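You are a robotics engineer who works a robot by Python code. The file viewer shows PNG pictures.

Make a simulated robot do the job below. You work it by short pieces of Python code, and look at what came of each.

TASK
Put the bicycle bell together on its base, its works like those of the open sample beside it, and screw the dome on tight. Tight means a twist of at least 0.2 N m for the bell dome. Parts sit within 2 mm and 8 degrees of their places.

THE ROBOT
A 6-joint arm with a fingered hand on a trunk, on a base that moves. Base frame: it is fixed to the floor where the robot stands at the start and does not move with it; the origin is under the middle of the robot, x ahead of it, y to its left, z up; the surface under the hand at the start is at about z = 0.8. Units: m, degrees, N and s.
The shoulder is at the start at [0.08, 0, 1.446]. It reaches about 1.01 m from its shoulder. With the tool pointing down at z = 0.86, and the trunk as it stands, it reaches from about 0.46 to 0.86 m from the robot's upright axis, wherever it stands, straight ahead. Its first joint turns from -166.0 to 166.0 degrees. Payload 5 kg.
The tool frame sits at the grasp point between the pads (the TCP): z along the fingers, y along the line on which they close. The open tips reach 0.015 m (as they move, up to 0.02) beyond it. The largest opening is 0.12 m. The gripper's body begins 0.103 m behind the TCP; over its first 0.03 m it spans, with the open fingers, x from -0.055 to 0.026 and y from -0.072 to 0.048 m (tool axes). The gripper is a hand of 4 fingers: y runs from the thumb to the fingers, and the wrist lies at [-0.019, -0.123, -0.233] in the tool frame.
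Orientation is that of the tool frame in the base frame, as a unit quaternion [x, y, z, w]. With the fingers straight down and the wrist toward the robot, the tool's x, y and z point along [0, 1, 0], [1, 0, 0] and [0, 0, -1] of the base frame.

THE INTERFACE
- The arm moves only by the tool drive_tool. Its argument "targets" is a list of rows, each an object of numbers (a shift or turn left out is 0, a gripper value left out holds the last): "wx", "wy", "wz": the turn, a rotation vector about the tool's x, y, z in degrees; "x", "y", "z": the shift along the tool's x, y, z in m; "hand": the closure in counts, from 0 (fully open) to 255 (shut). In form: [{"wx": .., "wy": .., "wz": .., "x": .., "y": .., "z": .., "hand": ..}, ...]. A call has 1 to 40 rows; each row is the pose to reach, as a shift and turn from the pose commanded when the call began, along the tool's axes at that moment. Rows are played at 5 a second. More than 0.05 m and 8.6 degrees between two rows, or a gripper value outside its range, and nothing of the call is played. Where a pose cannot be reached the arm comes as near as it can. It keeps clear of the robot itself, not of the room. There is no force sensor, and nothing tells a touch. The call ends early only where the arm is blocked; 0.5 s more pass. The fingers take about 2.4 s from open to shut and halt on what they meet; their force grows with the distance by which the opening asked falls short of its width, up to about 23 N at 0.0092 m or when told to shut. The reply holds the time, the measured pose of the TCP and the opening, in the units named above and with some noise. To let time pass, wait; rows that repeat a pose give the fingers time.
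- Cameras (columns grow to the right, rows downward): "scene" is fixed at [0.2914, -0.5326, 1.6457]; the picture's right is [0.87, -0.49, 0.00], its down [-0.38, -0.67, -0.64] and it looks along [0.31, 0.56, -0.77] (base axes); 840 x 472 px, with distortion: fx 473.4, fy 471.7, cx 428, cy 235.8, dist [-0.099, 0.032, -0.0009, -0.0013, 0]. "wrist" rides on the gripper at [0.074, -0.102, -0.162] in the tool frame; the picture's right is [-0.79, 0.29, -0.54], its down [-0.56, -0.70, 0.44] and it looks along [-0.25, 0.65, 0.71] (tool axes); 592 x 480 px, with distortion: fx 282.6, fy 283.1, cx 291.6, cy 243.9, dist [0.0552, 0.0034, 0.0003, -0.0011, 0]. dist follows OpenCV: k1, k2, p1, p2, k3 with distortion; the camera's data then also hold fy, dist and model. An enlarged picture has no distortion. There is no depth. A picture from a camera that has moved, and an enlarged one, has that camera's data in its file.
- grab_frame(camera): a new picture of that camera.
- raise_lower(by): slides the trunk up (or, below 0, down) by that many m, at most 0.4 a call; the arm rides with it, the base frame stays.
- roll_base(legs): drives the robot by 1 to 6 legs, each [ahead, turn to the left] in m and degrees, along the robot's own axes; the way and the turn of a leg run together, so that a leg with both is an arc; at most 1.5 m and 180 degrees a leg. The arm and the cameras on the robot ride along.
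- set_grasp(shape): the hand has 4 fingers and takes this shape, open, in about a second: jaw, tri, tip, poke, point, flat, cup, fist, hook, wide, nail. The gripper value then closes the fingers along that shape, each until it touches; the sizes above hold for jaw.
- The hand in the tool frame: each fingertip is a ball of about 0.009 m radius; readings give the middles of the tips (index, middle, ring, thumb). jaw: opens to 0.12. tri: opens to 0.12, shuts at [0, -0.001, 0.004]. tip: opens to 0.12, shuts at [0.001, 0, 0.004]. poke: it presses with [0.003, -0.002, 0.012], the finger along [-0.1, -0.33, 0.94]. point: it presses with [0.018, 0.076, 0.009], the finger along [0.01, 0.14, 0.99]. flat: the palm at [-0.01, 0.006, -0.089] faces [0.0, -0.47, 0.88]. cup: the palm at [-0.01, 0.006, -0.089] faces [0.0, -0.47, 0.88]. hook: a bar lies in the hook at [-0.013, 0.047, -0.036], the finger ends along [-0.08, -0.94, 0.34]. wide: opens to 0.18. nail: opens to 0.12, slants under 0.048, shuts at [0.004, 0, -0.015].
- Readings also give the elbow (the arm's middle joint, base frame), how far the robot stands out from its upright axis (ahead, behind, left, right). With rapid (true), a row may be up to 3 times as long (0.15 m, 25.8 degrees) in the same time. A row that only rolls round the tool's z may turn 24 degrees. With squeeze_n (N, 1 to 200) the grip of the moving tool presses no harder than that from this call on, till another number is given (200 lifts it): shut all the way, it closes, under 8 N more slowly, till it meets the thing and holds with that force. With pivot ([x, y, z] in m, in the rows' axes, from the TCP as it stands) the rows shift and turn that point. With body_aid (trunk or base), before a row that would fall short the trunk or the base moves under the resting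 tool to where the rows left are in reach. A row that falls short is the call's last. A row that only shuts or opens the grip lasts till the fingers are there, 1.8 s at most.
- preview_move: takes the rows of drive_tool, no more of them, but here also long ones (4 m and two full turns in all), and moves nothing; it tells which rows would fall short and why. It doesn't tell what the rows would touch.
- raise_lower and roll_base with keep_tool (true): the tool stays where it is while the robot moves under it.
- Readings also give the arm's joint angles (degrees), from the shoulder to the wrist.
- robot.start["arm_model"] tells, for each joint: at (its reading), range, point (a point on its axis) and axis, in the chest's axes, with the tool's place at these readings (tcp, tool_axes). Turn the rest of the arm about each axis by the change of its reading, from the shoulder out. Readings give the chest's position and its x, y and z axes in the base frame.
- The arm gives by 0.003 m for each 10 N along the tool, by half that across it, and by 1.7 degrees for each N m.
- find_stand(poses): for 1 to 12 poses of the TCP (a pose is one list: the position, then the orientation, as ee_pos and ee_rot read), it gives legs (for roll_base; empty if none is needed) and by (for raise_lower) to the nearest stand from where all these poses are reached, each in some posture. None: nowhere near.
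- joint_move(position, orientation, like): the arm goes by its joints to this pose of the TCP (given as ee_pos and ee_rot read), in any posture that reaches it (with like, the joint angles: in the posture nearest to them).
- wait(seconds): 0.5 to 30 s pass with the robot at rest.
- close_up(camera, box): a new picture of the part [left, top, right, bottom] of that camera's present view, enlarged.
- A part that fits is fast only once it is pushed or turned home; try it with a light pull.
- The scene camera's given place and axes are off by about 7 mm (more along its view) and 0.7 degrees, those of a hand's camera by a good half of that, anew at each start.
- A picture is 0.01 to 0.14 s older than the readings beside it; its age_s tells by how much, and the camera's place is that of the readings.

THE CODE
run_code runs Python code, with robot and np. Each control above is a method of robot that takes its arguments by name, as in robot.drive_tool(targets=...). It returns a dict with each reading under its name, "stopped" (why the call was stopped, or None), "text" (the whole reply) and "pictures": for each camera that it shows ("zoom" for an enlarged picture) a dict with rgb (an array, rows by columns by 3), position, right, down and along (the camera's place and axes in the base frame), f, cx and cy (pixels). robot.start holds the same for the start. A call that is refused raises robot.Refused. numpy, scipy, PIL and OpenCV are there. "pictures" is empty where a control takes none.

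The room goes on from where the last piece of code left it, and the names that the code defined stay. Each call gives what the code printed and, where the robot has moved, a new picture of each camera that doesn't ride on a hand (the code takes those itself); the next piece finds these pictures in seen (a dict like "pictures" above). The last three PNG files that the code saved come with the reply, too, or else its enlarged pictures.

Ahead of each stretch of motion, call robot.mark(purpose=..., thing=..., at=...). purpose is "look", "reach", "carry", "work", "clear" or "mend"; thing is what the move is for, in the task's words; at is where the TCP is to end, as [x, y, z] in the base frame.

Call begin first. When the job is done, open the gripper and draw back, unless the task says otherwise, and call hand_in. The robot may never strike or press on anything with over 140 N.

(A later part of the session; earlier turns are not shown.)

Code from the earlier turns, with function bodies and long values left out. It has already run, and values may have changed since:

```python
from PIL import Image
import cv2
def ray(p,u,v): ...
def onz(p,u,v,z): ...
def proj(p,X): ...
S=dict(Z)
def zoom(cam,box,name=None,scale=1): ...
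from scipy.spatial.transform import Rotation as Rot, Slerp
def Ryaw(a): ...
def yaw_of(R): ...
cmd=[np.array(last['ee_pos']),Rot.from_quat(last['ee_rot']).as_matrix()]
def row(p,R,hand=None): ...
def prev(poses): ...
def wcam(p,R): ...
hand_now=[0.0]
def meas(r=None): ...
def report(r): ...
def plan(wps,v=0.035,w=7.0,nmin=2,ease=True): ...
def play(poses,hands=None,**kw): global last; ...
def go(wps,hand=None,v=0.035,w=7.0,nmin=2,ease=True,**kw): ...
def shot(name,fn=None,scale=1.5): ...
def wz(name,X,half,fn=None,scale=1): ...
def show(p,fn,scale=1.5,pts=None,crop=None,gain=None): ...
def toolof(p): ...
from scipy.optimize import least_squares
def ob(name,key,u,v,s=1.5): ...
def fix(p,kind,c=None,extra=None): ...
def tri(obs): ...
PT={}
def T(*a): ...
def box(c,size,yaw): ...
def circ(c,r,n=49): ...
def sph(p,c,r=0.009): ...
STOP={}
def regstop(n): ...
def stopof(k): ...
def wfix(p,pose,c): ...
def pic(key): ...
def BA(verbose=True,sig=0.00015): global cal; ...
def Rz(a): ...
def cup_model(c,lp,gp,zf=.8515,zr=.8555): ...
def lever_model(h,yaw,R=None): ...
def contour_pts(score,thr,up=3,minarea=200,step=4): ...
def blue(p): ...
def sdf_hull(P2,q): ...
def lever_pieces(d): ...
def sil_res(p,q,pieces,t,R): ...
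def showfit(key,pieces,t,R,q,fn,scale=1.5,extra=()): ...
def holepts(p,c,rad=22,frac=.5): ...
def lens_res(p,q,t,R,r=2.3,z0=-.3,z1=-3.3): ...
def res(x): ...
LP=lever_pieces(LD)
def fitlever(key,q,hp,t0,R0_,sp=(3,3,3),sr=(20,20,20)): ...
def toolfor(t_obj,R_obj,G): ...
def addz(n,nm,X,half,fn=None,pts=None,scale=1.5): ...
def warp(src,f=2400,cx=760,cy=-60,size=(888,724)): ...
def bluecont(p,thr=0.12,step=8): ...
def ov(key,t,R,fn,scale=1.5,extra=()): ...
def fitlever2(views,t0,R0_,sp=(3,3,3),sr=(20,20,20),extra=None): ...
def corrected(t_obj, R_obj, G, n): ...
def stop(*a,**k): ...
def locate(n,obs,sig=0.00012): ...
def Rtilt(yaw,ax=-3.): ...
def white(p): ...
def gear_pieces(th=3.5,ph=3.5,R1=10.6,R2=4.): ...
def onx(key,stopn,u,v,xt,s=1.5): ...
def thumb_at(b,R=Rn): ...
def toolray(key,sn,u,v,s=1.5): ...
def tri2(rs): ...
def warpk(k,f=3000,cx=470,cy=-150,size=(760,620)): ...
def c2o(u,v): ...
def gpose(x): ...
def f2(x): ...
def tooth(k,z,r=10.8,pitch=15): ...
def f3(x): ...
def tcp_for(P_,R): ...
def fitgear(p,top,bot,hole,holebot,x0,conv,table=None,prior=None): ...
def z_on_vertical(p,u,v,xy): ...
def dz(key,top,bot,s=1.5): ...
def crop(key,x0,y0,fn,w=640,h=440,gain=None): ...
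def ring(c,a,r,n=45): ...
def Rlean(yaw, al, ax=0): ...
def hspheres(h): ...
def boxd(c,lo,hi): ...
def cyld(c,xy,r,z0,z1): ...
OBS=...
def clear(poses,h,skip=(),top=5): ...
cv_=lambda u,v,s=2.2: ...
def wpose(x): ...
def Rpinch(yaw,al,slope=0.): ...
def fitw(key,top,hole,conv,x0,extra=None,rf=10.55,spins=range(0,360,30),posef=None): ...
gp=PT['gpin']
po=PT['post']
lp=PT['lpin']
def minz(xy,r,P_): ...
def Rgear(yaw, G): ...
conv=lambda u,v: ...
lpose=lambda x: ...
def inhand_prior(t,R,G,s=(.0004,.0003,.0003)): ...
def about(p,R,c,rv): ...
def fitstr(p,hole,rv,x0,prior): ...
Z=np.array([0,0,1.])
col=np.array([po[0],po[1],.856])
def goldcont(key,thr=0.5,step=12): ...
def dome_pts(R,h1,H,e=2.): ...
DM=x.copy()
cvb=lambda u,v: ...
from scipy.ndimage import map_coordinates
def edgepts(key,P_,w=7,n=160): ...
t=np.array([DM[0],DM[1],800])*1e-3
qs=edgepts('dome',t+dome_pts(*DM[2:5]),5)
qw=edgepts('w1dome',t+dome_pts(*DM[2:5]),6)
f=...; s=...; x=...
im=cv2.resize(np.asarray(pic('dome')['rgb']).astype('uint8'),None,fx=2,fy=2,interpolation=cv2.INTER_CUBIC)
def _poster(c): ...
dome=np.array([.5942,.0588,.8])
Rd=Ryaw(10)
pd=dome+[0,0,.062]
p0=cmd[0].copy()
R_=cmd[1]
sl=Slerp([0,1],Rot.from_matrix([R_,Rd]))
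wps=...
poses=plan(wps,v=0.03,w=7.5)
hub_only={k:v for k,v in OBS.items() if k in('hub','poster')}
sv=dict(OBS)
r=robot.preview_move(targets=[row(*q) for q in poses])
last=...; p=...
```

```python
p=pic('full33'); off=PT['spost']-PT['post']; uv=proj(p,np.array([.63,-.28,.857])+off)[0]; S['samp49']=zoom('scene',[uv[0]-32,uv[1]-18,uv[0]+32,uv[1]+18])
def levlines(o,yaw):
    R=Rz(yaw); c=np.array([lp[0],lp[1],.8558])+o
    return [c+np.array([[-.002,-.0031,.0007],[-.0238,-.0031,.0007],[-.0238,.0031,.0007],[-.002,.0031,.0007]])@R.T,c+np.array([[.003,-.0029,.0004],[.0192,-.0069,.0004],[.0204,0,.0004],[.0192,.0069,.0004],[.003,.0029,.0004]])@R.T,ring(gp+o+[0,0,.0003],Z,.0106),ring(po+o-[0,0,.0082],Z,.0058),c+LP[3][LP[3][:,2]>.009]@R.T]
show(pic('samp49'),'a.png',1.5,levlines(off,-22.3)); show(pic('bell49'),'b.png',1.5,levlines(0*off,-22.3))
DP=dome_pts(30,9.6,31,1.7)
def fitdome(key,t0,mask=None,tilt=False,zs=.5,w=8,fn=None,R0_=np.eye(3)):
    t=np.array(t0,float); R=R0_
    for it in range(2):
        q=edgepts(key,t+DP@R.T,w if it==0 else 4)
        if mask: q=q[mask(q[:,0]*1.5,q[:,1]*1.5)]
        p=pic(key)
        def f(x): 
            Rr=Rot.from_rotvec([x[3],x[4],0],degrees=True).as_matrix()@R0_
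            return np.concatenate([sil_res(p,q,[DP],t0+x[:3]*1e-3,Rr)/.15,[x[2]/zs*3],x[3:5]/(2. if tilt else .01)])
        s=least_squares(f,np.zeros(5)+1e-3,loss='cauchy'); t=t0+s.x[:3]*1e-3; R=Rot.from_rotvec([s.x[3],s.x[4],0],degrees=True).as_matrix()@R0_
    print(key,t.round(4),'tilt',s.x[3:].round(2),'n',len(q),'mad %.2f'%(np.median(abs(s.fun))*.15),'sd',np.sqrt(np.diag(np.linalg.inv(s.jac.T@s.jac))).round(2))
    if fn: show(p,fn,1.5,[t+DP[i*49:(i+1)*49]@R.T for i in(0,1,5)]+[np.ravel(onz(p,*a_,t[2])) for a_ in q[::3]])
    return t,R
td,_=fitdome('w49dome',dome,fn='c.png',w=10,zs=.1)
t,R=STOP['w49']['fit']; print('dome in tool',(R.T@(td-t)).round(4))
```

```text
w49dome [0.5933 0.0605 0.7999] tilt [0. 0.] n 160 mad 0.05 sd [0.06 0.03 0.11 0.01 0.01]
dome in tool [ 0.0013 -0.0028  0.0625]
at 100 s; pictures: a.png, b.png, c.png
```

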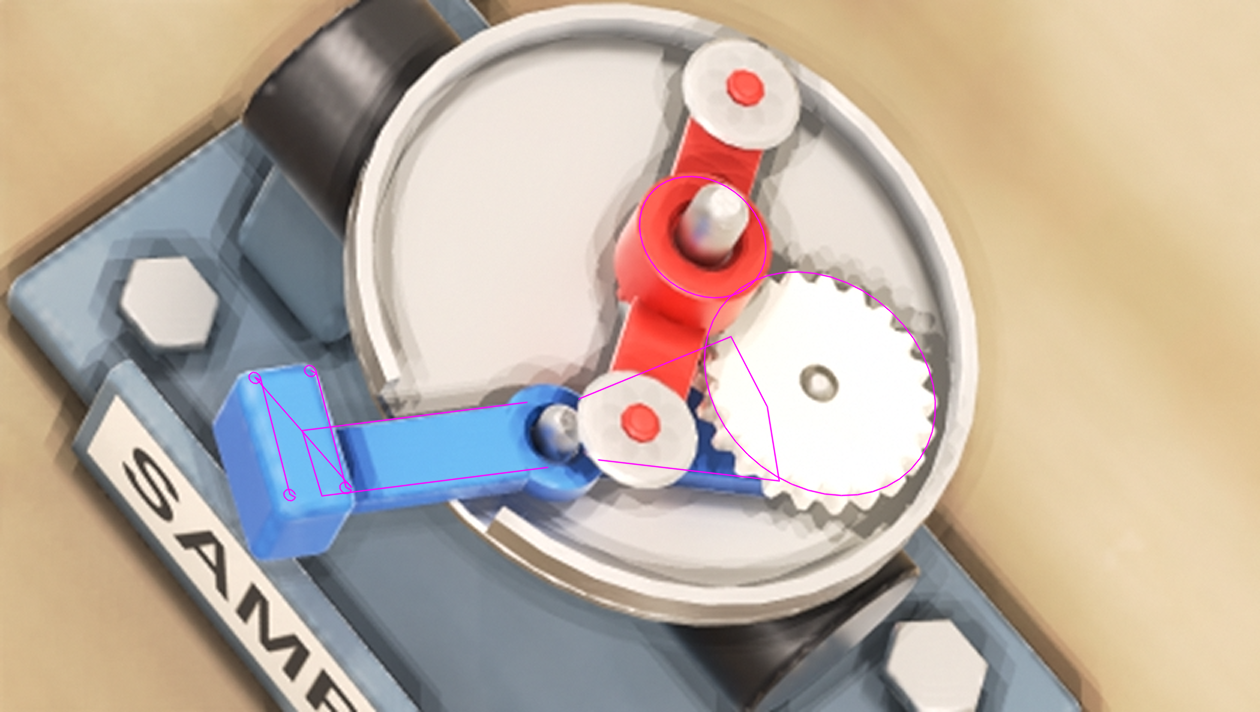

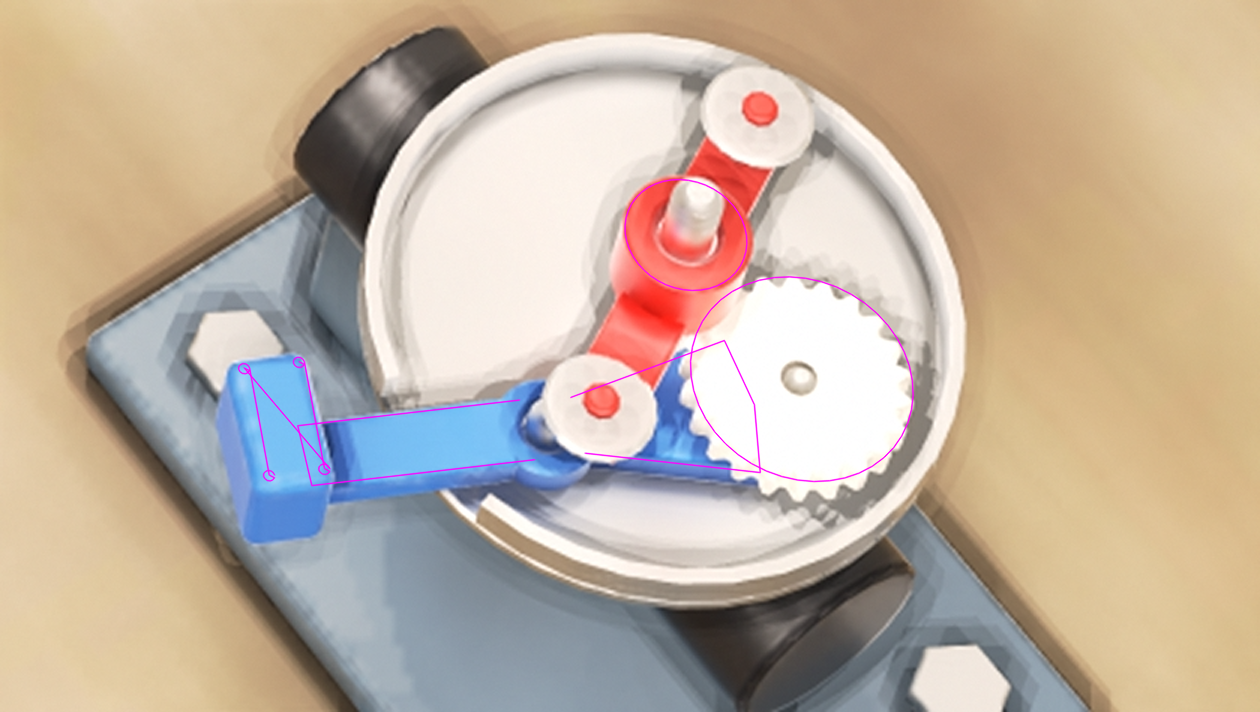

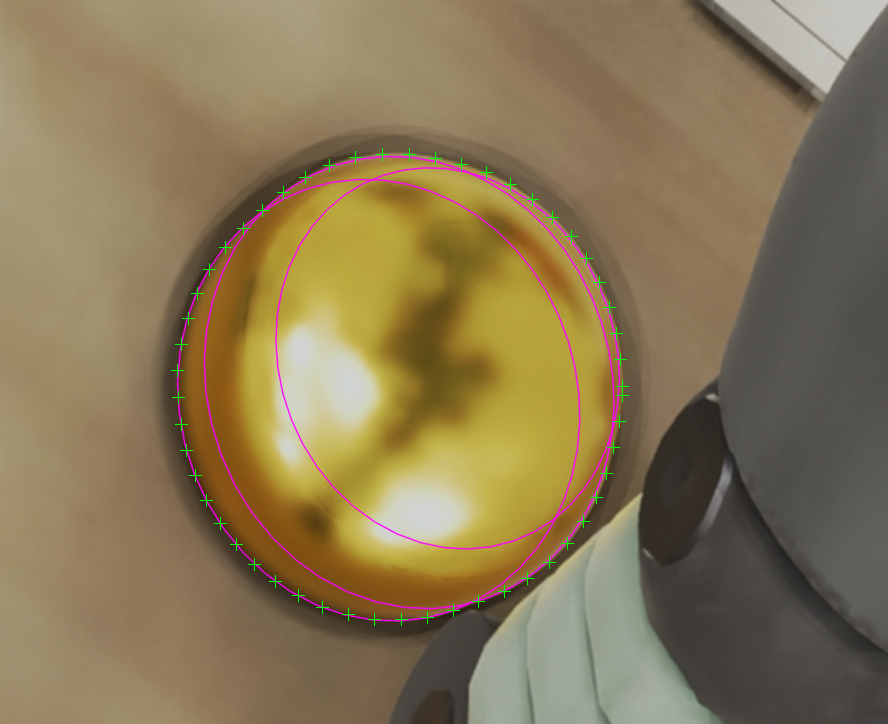

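```python
Rd=Rtilt(10,-2.3); Dc=np.array([0.0005,-0.001,0.0043])   # point of the dome's axis at fingertip height, tool frame
err=STOP['w49']['fit'][0]-cmd[0]
pg=np.array([td[0],td[1],.8125])-Rd@Dc-err*[1,1,0]
robot.mark(purpose='reach',thing='dome',at=pg.round(4).tolist())
poses=plan([(pg+[0,0,.022],Rd),(pg+[0,0,.002],Rd)],v=0.01)
play(poses,list(np.minimum(100,np.arange(1,len(poses)+1)*20)))
print(last['fingertips'])
n=stop([('dome',dome+[0,0,.012],80,None)],'b.png')
td2,_=fitdome(n+'dome',td,fn='a.png',w=10,zs=.3)
t,R=STOP[n]['fit']; print('dome in tool',(R.T@(td2+[0,0,.012]-t)).round(4)); print([(t+R@q).round(4) for q in STOP[n]['tips']])
```

```text
t 101.5 stopped None pos [0.5929 0.0588 0.8192] yaw 10.1 err mm [ 0.7 -0.7  0.4] rot err [-0.06  0.18  0.07] open 0.074
[[0.0105, 0.0462, 0.0055], [-0.0118, 0.0459, 0.0047], [-0.0331, -0.0081, -0.0656], [-0.0006, -0.0475, 0.0026]]
w50 [0.593  0.0587 0.8186] yaw 10.12 minus cmd [ 0.8 -0.8 -0.2] [-0.05  0.14  0.12] tips [[0.0105, 0.0462, 0.0055], [-0.0006, -0.0475, 0.0026]]
w50dome [0.5926 0.0596 0.8001] tilt [ 0. -0.] n 104 mad 0.08 sd [0.12 0.04 0.18 0.01 0.01]
dome in tool [ 0.001  -0.0005  0.0065]
[array([0.6368, 0.0772, 0.8149]), array([0.6404, 0.0552, 0.8157]), array([0.5884, 0.0243, 0.8839]), array([0.5465, 0.0498, 0.8142])]
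at 101 s; pictures: scene, b.png, a.png
```

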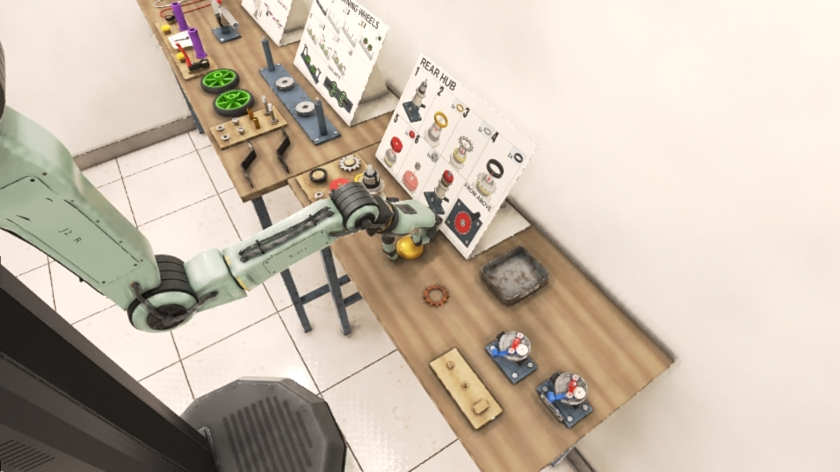

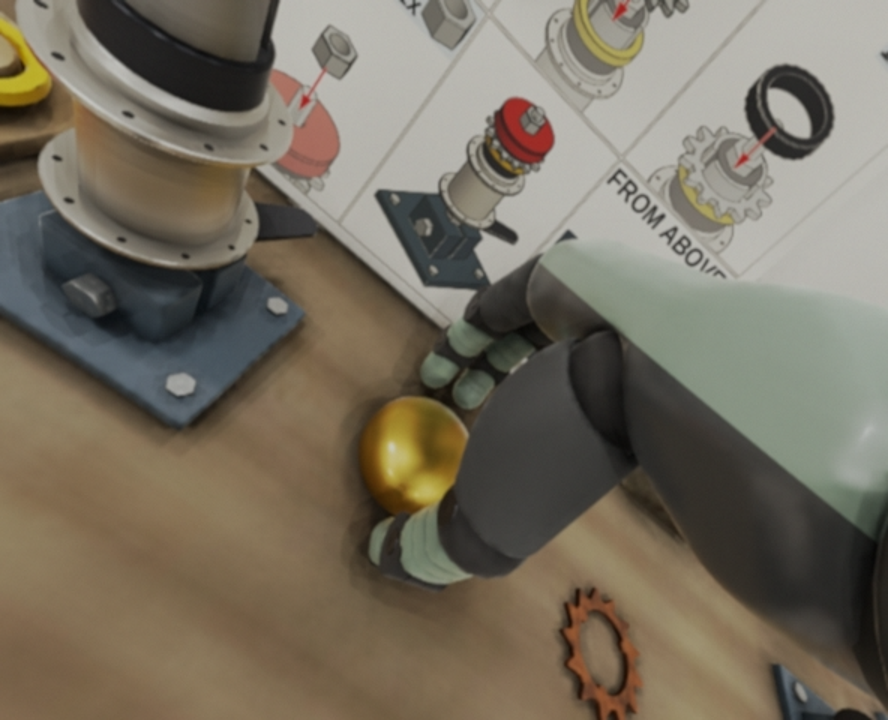

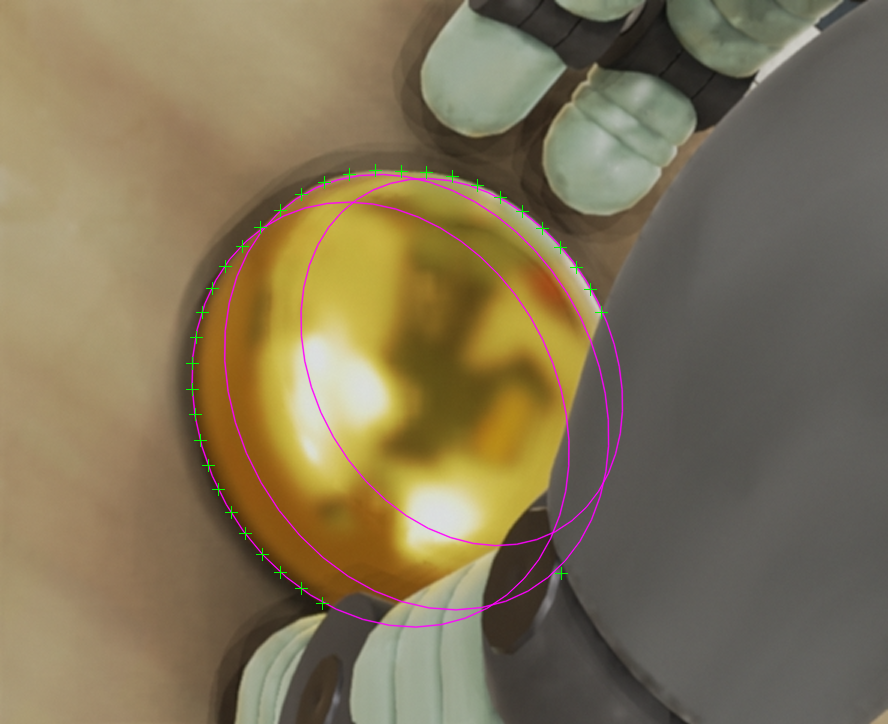

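```python
Rd=Rtilt(10,-1.8); p1=cmd[0]+Rd@np.array([.0011,.0002,0])+[0,0,-.0034]
robot.mark(purpose='reach',thing='dome',at=p1.round(4).tolist())
play([(p1,Rd),(p1,Rd),(p1,Rd),(p1,Rd),(p1+[0,0,.003],Rd),(p1+[0,0,.009],Rd)],[112,112,150,150,150,150],squeeze_n=8)
print(last['fingertips'])
n=stop([('dome',dome+[0,0,.02],80,None)],'b.png')
t,R=STOP[n]['fit']
td3,Rd3=fitdome(n+'dome',t+R@[0.,-.0005,.0155],fn='a.png',w=10,zs=3,tilt=True)
print('dome in tool',(R.T@(td3-t)).round(4),R.T@Rd3[:,2]); print([(t+R@q-td3).round(4) for q in STOP[n]['tips']])
p=pic('full33'); uv=proj(p,dome+[0,0,.02])[0]; S['dome51']=zoom('scene',[uv[0]-42,uv[1]-24,uv[0]+42,uv[1]+24],'c.png',1.5)
```

```text
t 103.6 stopped None pos [0.5923 0.0599 0.8247] yaw 10.1 err mm [ 0.1 -0.7  0.3] rot err [0.16 0.02 0.07] open 0.0543
[[0.0107, 0.0359, 0.0052], [-0.0115, 0.0367, 0.0046], [-0.0326, -0.0055, -0.0779], [-0.0001, -0.0364, 0.003]]
w51 [0.5927 0.0596 0.8239] yaw 10.11 minus cmd [ 0.5 -1.  -0.6] [ 0.07 -0.01  0.11] tips [[0.0107, 0.0359, 0.0052], [-0.0001, -0.0364, 0.003]]
w51dome [0.5942 0.0598 0.8075] tilt [0.99 0.03] n 91 mad 0.04 sd [0.72 0.13 0.82 0.43 0.85]
dome in tool [-0.0001  0.0011  0.0164] [-0.0158  0.0293 -0.9994]
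[array([0.032 , 0.0166, 0.0124]), array([ 0.0367, -0.0051,  0.0129]), array([-0.0037, -0.0338,  0.094 ]), array([-0.0373, -0.0067,  0.0122])]
at 104 s; pictures: scene, b.png, a.png, c.png
```

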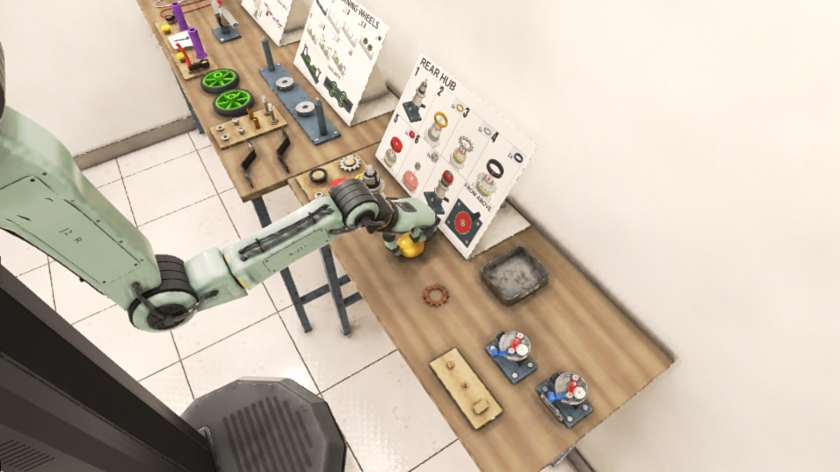

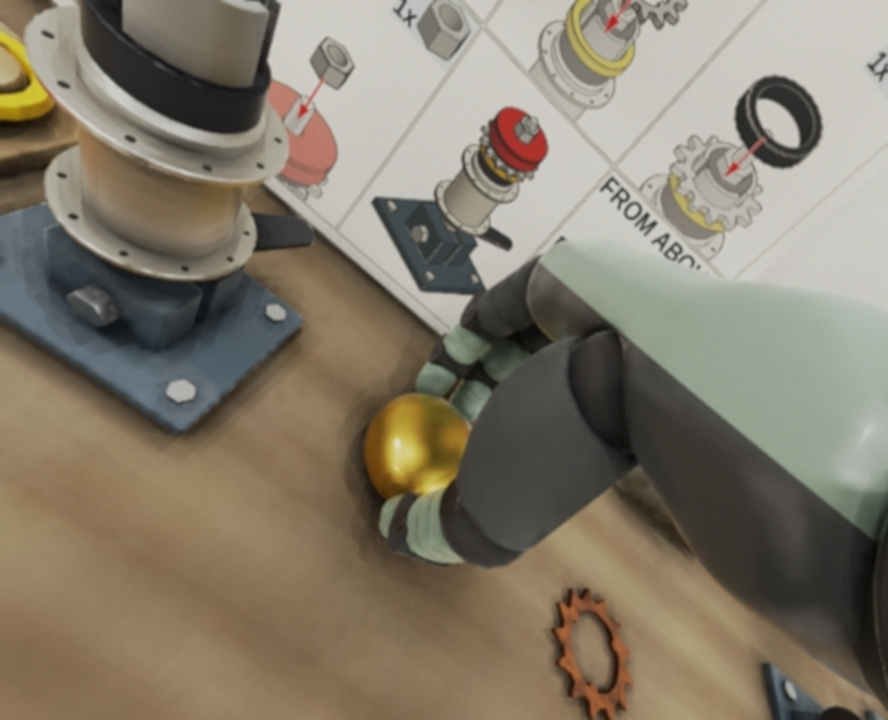

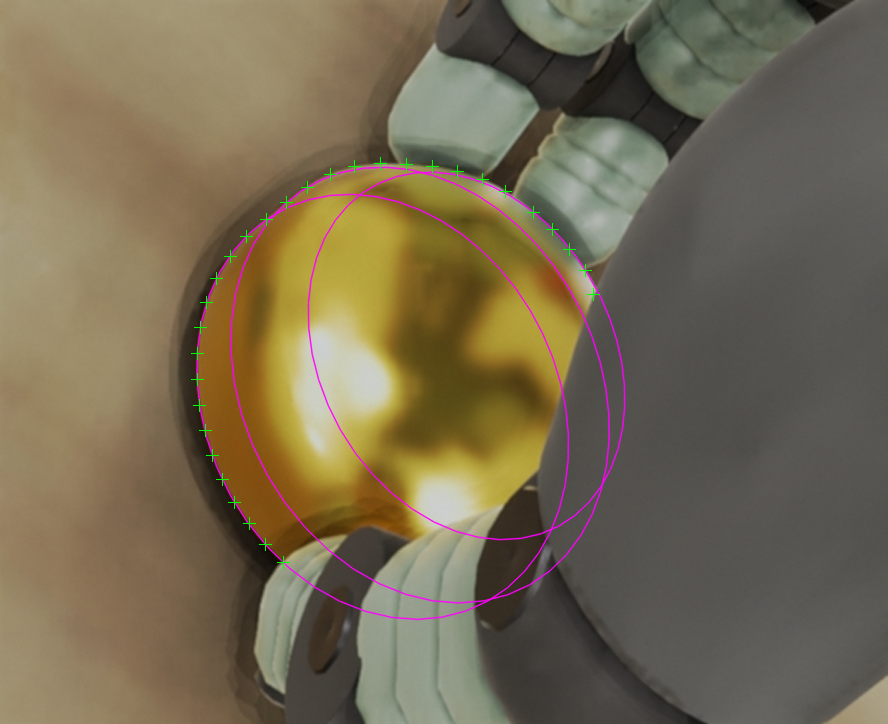

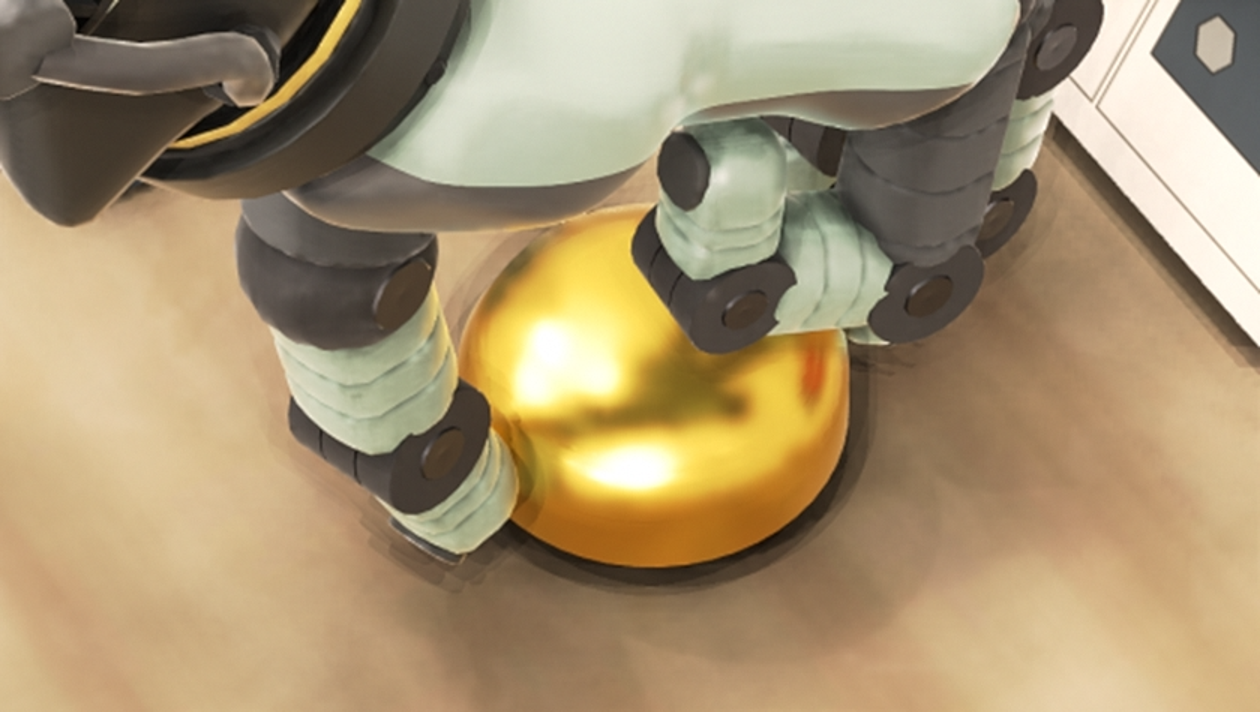

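```python
last=robot.wait(seconds=1.0); print(last['clock'],last['fingertips'])
n=stop([('dome',dome+[0,0,.02],80,None)],None)
p=pic('full33'); uv=proj(p,dome+[0,0,.02])[0]; S['dome52']=zoom('scene',[uv[0]-42,uv[1]-24,uv[0]+42,uv[1]+24])
for k,ks in(('w51','dome51'),('w52','dome52')):
    t,R=STOP[k]['fit']; a_,_=fitdome(k+'dome',t+R@[-0.0001,0.0011,0.0164],w=6,zs=.05); print('  in tool',(R.T@(a_-t)*1e3).round(2))
    fitdome(ks,[.595,.058,.8075],w=10,zs=.05,fn='a.png',mask=lambda u,v:((v>345)&(u>520))|((u<560)&(v<370)&(v>235)&(u>455)))
```

```text
104.6 [[0.0107, 0.0359, 0.0052], [-0.0115, 0.0367, 0.0046], [-0.0326, -0.0055, -0.0779], [-0.0001, -0.0364, 0.003]]
w52 [0.593  0.0596 0.8237] yaw 10.11 minus cmd [ 0.8 -1.  -0.8] [ 0.08 -0.    0.11] tips [[0.0107, 0.0359, 0.0052], [-0.0001, -0.0364, 0.003]]
w51dome [0.5943 0.0597 0.8075] tilt [0. 0.] n 90 mad 0.05 sd [0.04 0.03 0.02 0.01 0.01]
  in tool [-0.22  1.08 16.4 ]
dome51 [0.5957 0.0584 0.8075] tilt [0. 0.] n 74 mad 0.05 sd [0.04 0.03 0.02 0.01 0.01]
w52dome [0.5946 0.0597 0.8073] tilt [0. 0.] n 91 mad 0.05 sd [0.04 0.03 0.02 0.01 0.01]
  in tool [-0.21  1.09 16.4 ]
dome52 [0.5958 0.0582 0.8075] tilt [0. 0.] n 75 mad 0.05 sd [0.04 0.03 0.02 0.01 0.01]
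at 105 s; pictures: scene, a.png
```

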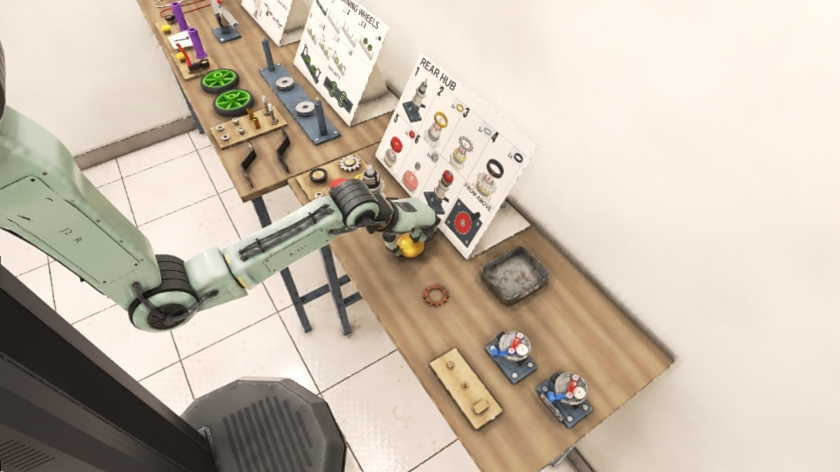

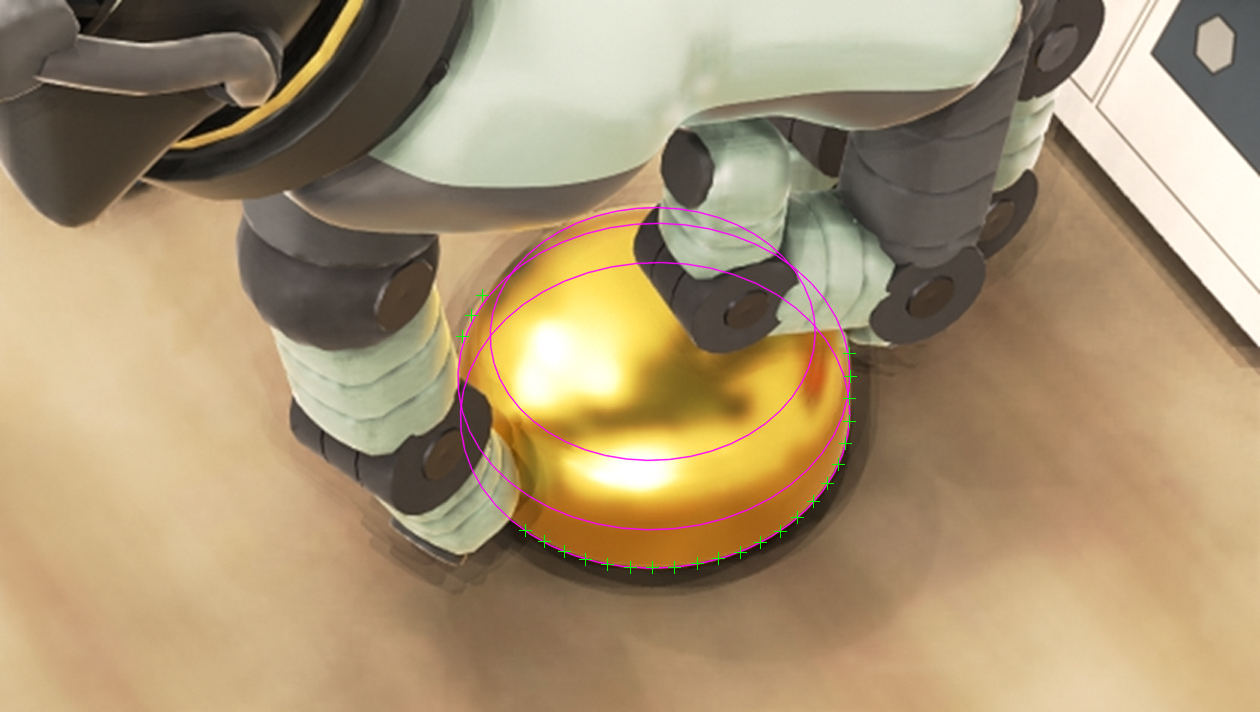

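```python
GD=np.array([-0.0002,0.0011,0.0164]); TILT=-1.8
def dome_cmd(yaw,zr,off=(0,0,0),G_=None,tilt=None):
    R=Rtilt(yaw,TILT if tilt is None else tilt); return np.array([po[0],po[1],zr])-R@(GD if G_ is None else G_)+np.array(off),R
p0=cmd[0].copy(); R_=cmd[1]; pe,Re=dome_cmd(-37,.872,(.0003,0,0))
wps=[(p0+[0,-.01,.025],R_),(np.array([.603,-.04,.885]),Rtilt(4,TILT)),(np.array([.622,-.17,.908]),Rtilt(-22,TILT)),(pe+[-.002,.018,.017],Rtilt(-35,TILT)),(pe+[0,0,.012],Re),(pe,Re)]
poses=plan(wps,v=0.026,w=6); clear(poses,.037,top=4)
r=robot.preview_move(targets=[row(*q) for q in poses]+[row(*dome_cmd(y,.86)) for y in(-37,-70,-100,-125,-138)]); print(r['text'].split('\n')[0])
robot.mark(purpose='carry',thing='dome',at=(pe-[0,0,.008]).round(4).tolist())
play(poses); print(last['fingertips'])
n=stop([('dome',np.array([po[0],po[1],.874]),80,'a.png')],'b.png')
p=pic('full33'); uv=proj(p,[po[0],po[1],.865])[0]; S['dome53']=zoom('scene',[uv[0]-42,uv[1]-24,uv[0]+42,uv[1]+24],'c.png',1.5)
```

```text
[(('tb', 'pad'), np.float64(13.8), 17), (('tb', 'cup'), np.float64(19.2), 17), (('ib', 'cup'), np.float64(19.8), 17), (('tb', 'table'), np.float64(22.7), 0)] of 18
every row is in reach
t 108.7 stopped None pos [ 0.6352 -0.2743  0.8868] yaw -37.0 err mm [-0.4  0.5 -1.6] rot err [-0.05  0.11 -0.03] open 0.0535
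[[0.0107, 0.0359, 0.0052], [-0.0121, 0.0358, 0.0046], [-0.0326, -0.0055, -0.0779], [-0.0004, -0.0359, 0.0039]]
w53 [ 0.6354 -0.2748  0.8869] yaw -36.94 minus cmd [-0.3  0.1 -1.5] [-0.11  0.07  0.05] tips [[0.0107, 0.0359, 0.0052], [-0.0004, -0.0359, 0.0039]]
at 109 s; pictures: scene, b.png, a.png, c.png
```

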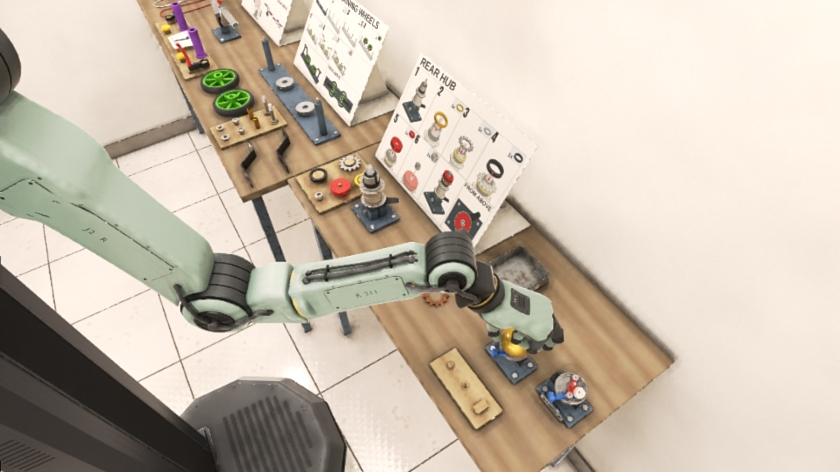

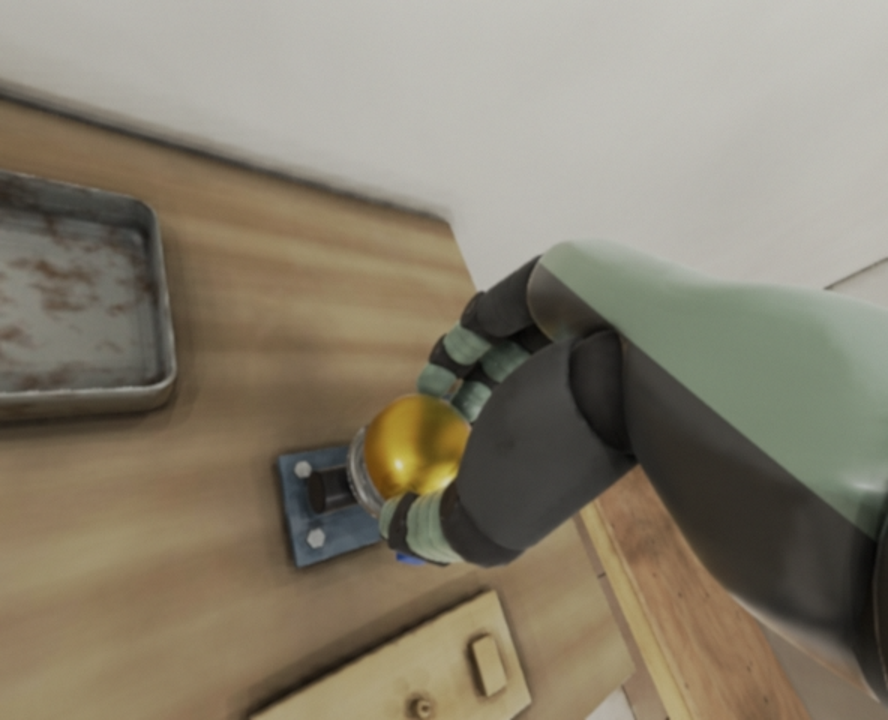

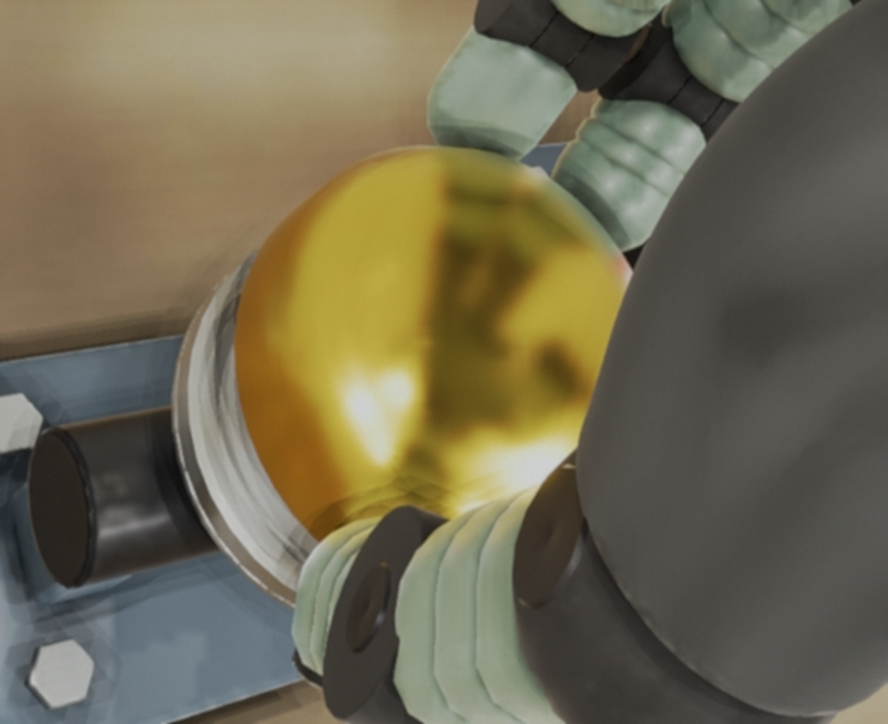

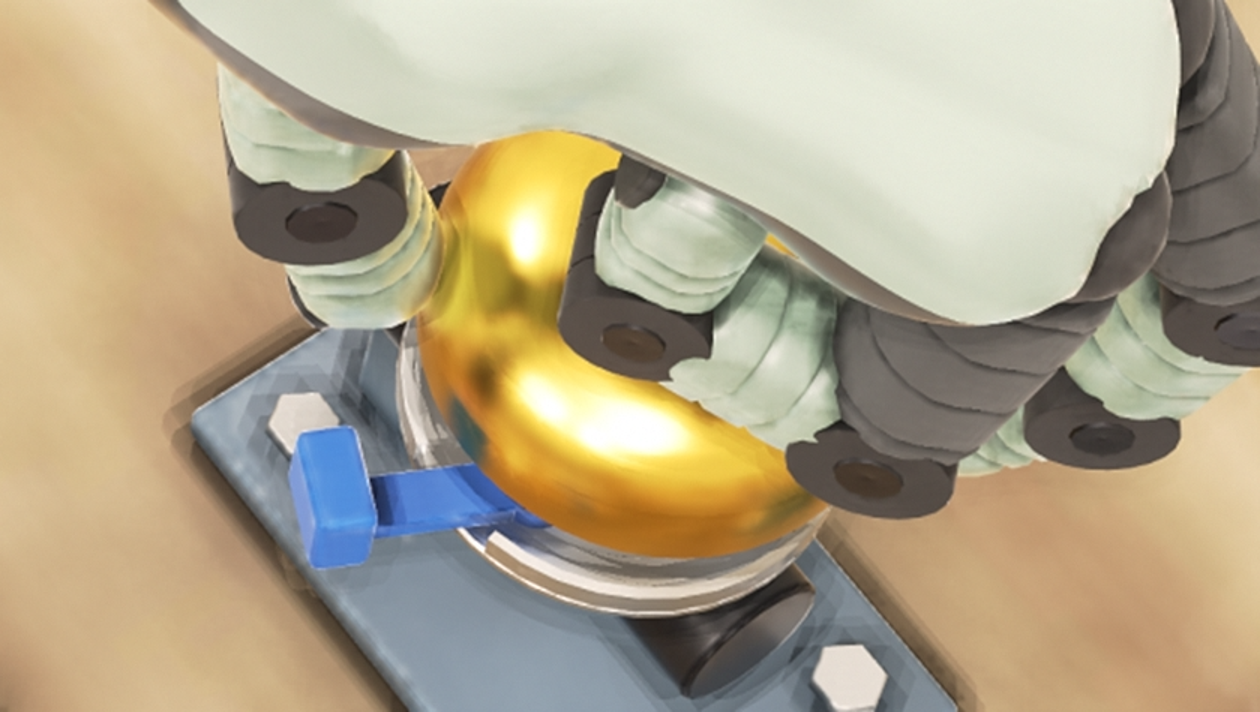

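```python
def edges2(key,P_,w,mask=None,mode='sat',n=200):
    p=pic(key); im=cv2.GaussianBlur(np.asarray(p['rgb']).astype(np.float32),(0,0),.6); sc=im[...,0]-im[...,2]
    hull=cv2.convexHull(proj(p,P_).astype(np.float32))[:,0].astype(float); hull=np.vstack([hull,hull[:1]]); c=hull.mean(0)
    L=np.concatenate([[0],np.cumsum(np.linalg.norm(np.diff(hull,axis=0),axis=1))]); o=[]
    for s_ in np.linspace(0,L[-1],n,endpoint=False):
        q=np.array([np.interp(s_,L,hull[:,k]) for k in(0,1)]); q2=np.array([np.interp((s_+6)%L[-1],L,hull[:,k])-np.interp((s_-6)%L[-1],L,hull[:,k]) for k in(0,1)])
        nn=np.array([q2[1],-q2[0]])/np.linalg.norm(q2); nn*=np.sign(nn@(q-c))
        if not(w+1<q[0]<im.shape[1]-w-2 and w+1<q[1]<im.shape[0]-w-2): continue
        if mask and not mask(q[0]*1.5,q[1]*1.5): continue
        ss=np.arange(-w,w,.2); v=map_coordinates(sc,(q[1]+ss*nn[1],q[0]+ss*nn[0]),order=3); g=-np.gradient(v); i=g.argmax()
        if g[i]>1.5 and 2<i<len(ss)-3: o.append(q+ss[i]*nn)
    return np.array(o)
def fitdome2(views,t0,prior=None,tsd=2.,fns=()):
    t0=np.array(t0,float); t=t0; R=np.eye(3)
    for it in range(3):
        Q=[edges2(k,t+DP@R.T,(12,5,3)[it],m) for k,m in views]
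        def f(x):
            tt=t0+x[:3]*1e-3; Rr=Rot.from_rotvec([x[3],x[4],0],degrees=True).as_matrix()
            o=[sil_res(pic(k),q,[DP],tt,Rr)/.2 for (k,m),q in zip(views,Q) if len(q)]+[x[3:5]/tsd,x[:3]/8]
            if prior: o.append(prior(tt,Rr))
            return np.concatenate(o)
        s=least_squares(f,np.zeros(5)+1e-3,loss='soft_l1'); t=t0+s.x[:3]*1e-3; R=Rot.from_rotvec([s.x[3],s.x[4],0],degrees=True).as_matrix()
    print('dome rim',t.round(4),'off post',((t-po)[:2]*1e3).round(2),'tilt',s.x[3:].round(2),'n',[len(q) for q in Q],'mad %.2f'%(np.median(abs(s.fun))*.2),'sd',np.sqrt(np.diag(np.linalg.inv(s.jac.T@s.jac))).round(2))
    for (k,m),q,fn in zip(views,Q,fns):
        p=pic(k); show(p,fn,1.5,[t+DP[i*49:(i+1)*49]@R.T for i in(0,5)]+[ring(col,Z,.029,90)]+[np.ravel(onz(p,*a_,t[2])) for a_ in q[::4]])
    return t,R
locate('w53',[('boltNL','w53dome',62,674)])
t,R=STOP['w53']['fit']; print(t+R@GD)
mw=lambda u,v:(v<530 and u<420) or (v<265 and u<625)
ms=lambda u,v:(v>330 and u<780) or (u<540 and v<205 and v>135) or (v>515 and u<825)
tD,RD=fitdome2([('w53dome',mw),('dome53',ms)],t+R@GD,fns=('a.png','b.png'))
print('in tool',(R.T@(tD-t)).round(4),(R.T@RD[:,2]).round(3))
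```

```text
located [ 0.636  -0.2759  0.8874] minus cmd [ 0.41 -1.08 -0.99] res [ 0.05 -0.04]
[ 0.6372 -0.2771  0.871 ]
dome rim [ 0.637  -0.277   0.8709] off post [ 0.49 -1.01] tilt [0.24 0.73] n [80, 74] mad 0.04 sd [0.05 0.07 0.06 0.28 0.28]
in tool [-0.0002  0.0009  0.0165] [ 0.002  0.044 -0.999]
at 109 s; pictures: a.png, b.png
```

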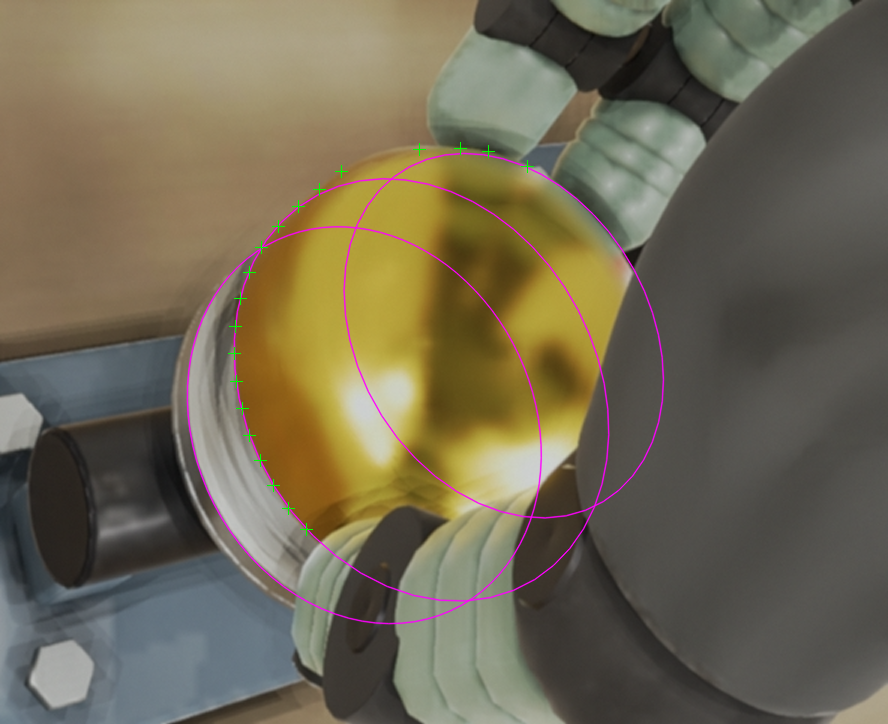

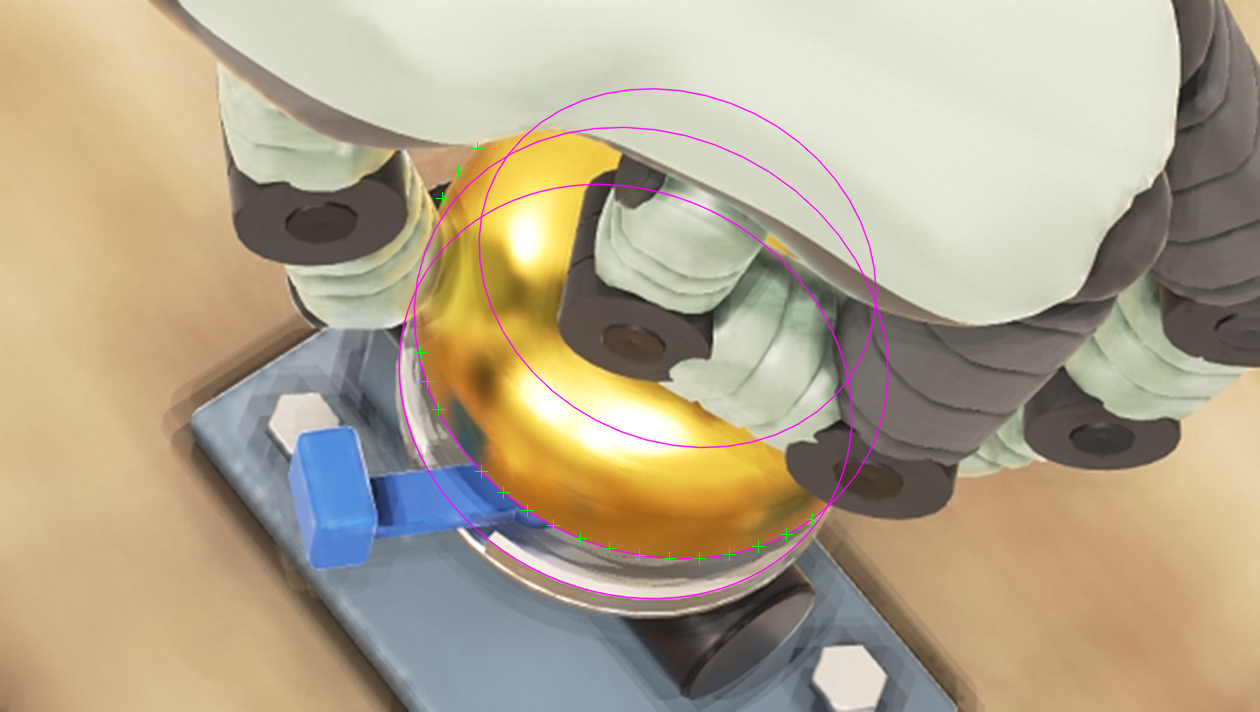

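```python
GD=np.array([-0.0002,0.0009,0.0165]); TILT=-2.3; OFF=np.array([-.0001,.001,.001])
pe,Re=dome_cmd(-37,.8635,OFF); print(pe-cmd[0])
robot.mark(purpose='carry',thing='dome',at=pe.round(4).tolist())
play([(pe+[0,0,dz],Re) for dz in(.0065,.004,.002,0)]); print(last['fingertips'])
def lookdome(mw,ms,zr,bolt=None,fns=('a.png','b.png')):
    n=stop([('dome',np.array([po[0],po[1],.868]),80,None)],None)
    p=pic('full33'); uv=proj(p,[po[0],po[1],.865])[0]; S['dome'+n]=zoom('scene',[uv[0]-42,uv[1]-24,uv[0]+42,uv[1]+24])
    tD,RD=fitdome2([('dome'+n,ms)],[po[0],po[1],zr],prior=lambda tt,Rr:(tt[:2]-po[:2])/.0004,tsd=1,fns=fns[1:])
    t,R=STOP[n]['fit']; show(pic(n+'dome'),fns[0],1.5,[ring(t+R@GD,Z,.03,90),ring(col,Z,.029,90),PT['boltNL']])
    return n,tD,RD
ms=lambda u,v:(v>360 and u<780) or (v>540 and u<825)
n,tD,RD=lookdome(mw,ms,.8635)
```

```text
[-0.0004  0.001  -0.0074]
t 109.9 stopped None pos [ 0.6351 -0.2742  0.8804] yaw -36.9 err mm [-0.2 -0.3 -0.6] rot err [-0.11 -0.06  0.13] open 0.0535
[[0.0109, 0.0361, 0.0035], [-0.0121, 0.0358, 0.0046], [-0.0326, -0.0055, -0.0779], [-0.0004, -0.0359, 0.0039]]
w54 [ 0.6353 -0.2752  0.8806] yaw -36.90 minus cmd [ 0.1 -1.3 -0.4] [-0.12 -0.03  0.1 ] tips [[0.0109, 0.0361, 0.0035], [-0.0004, -0.0359, 0.0039]]
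dome rim [ 0.637  -0.2766  0.8622] off post [ 0.51 -0.65] tilt [-0.09 -0.75] n [67] mad 0.02 sd [0.64 0.53 1.79 0.73 0.73]
at 110 s; pictures: scene, b.png, a.png
```

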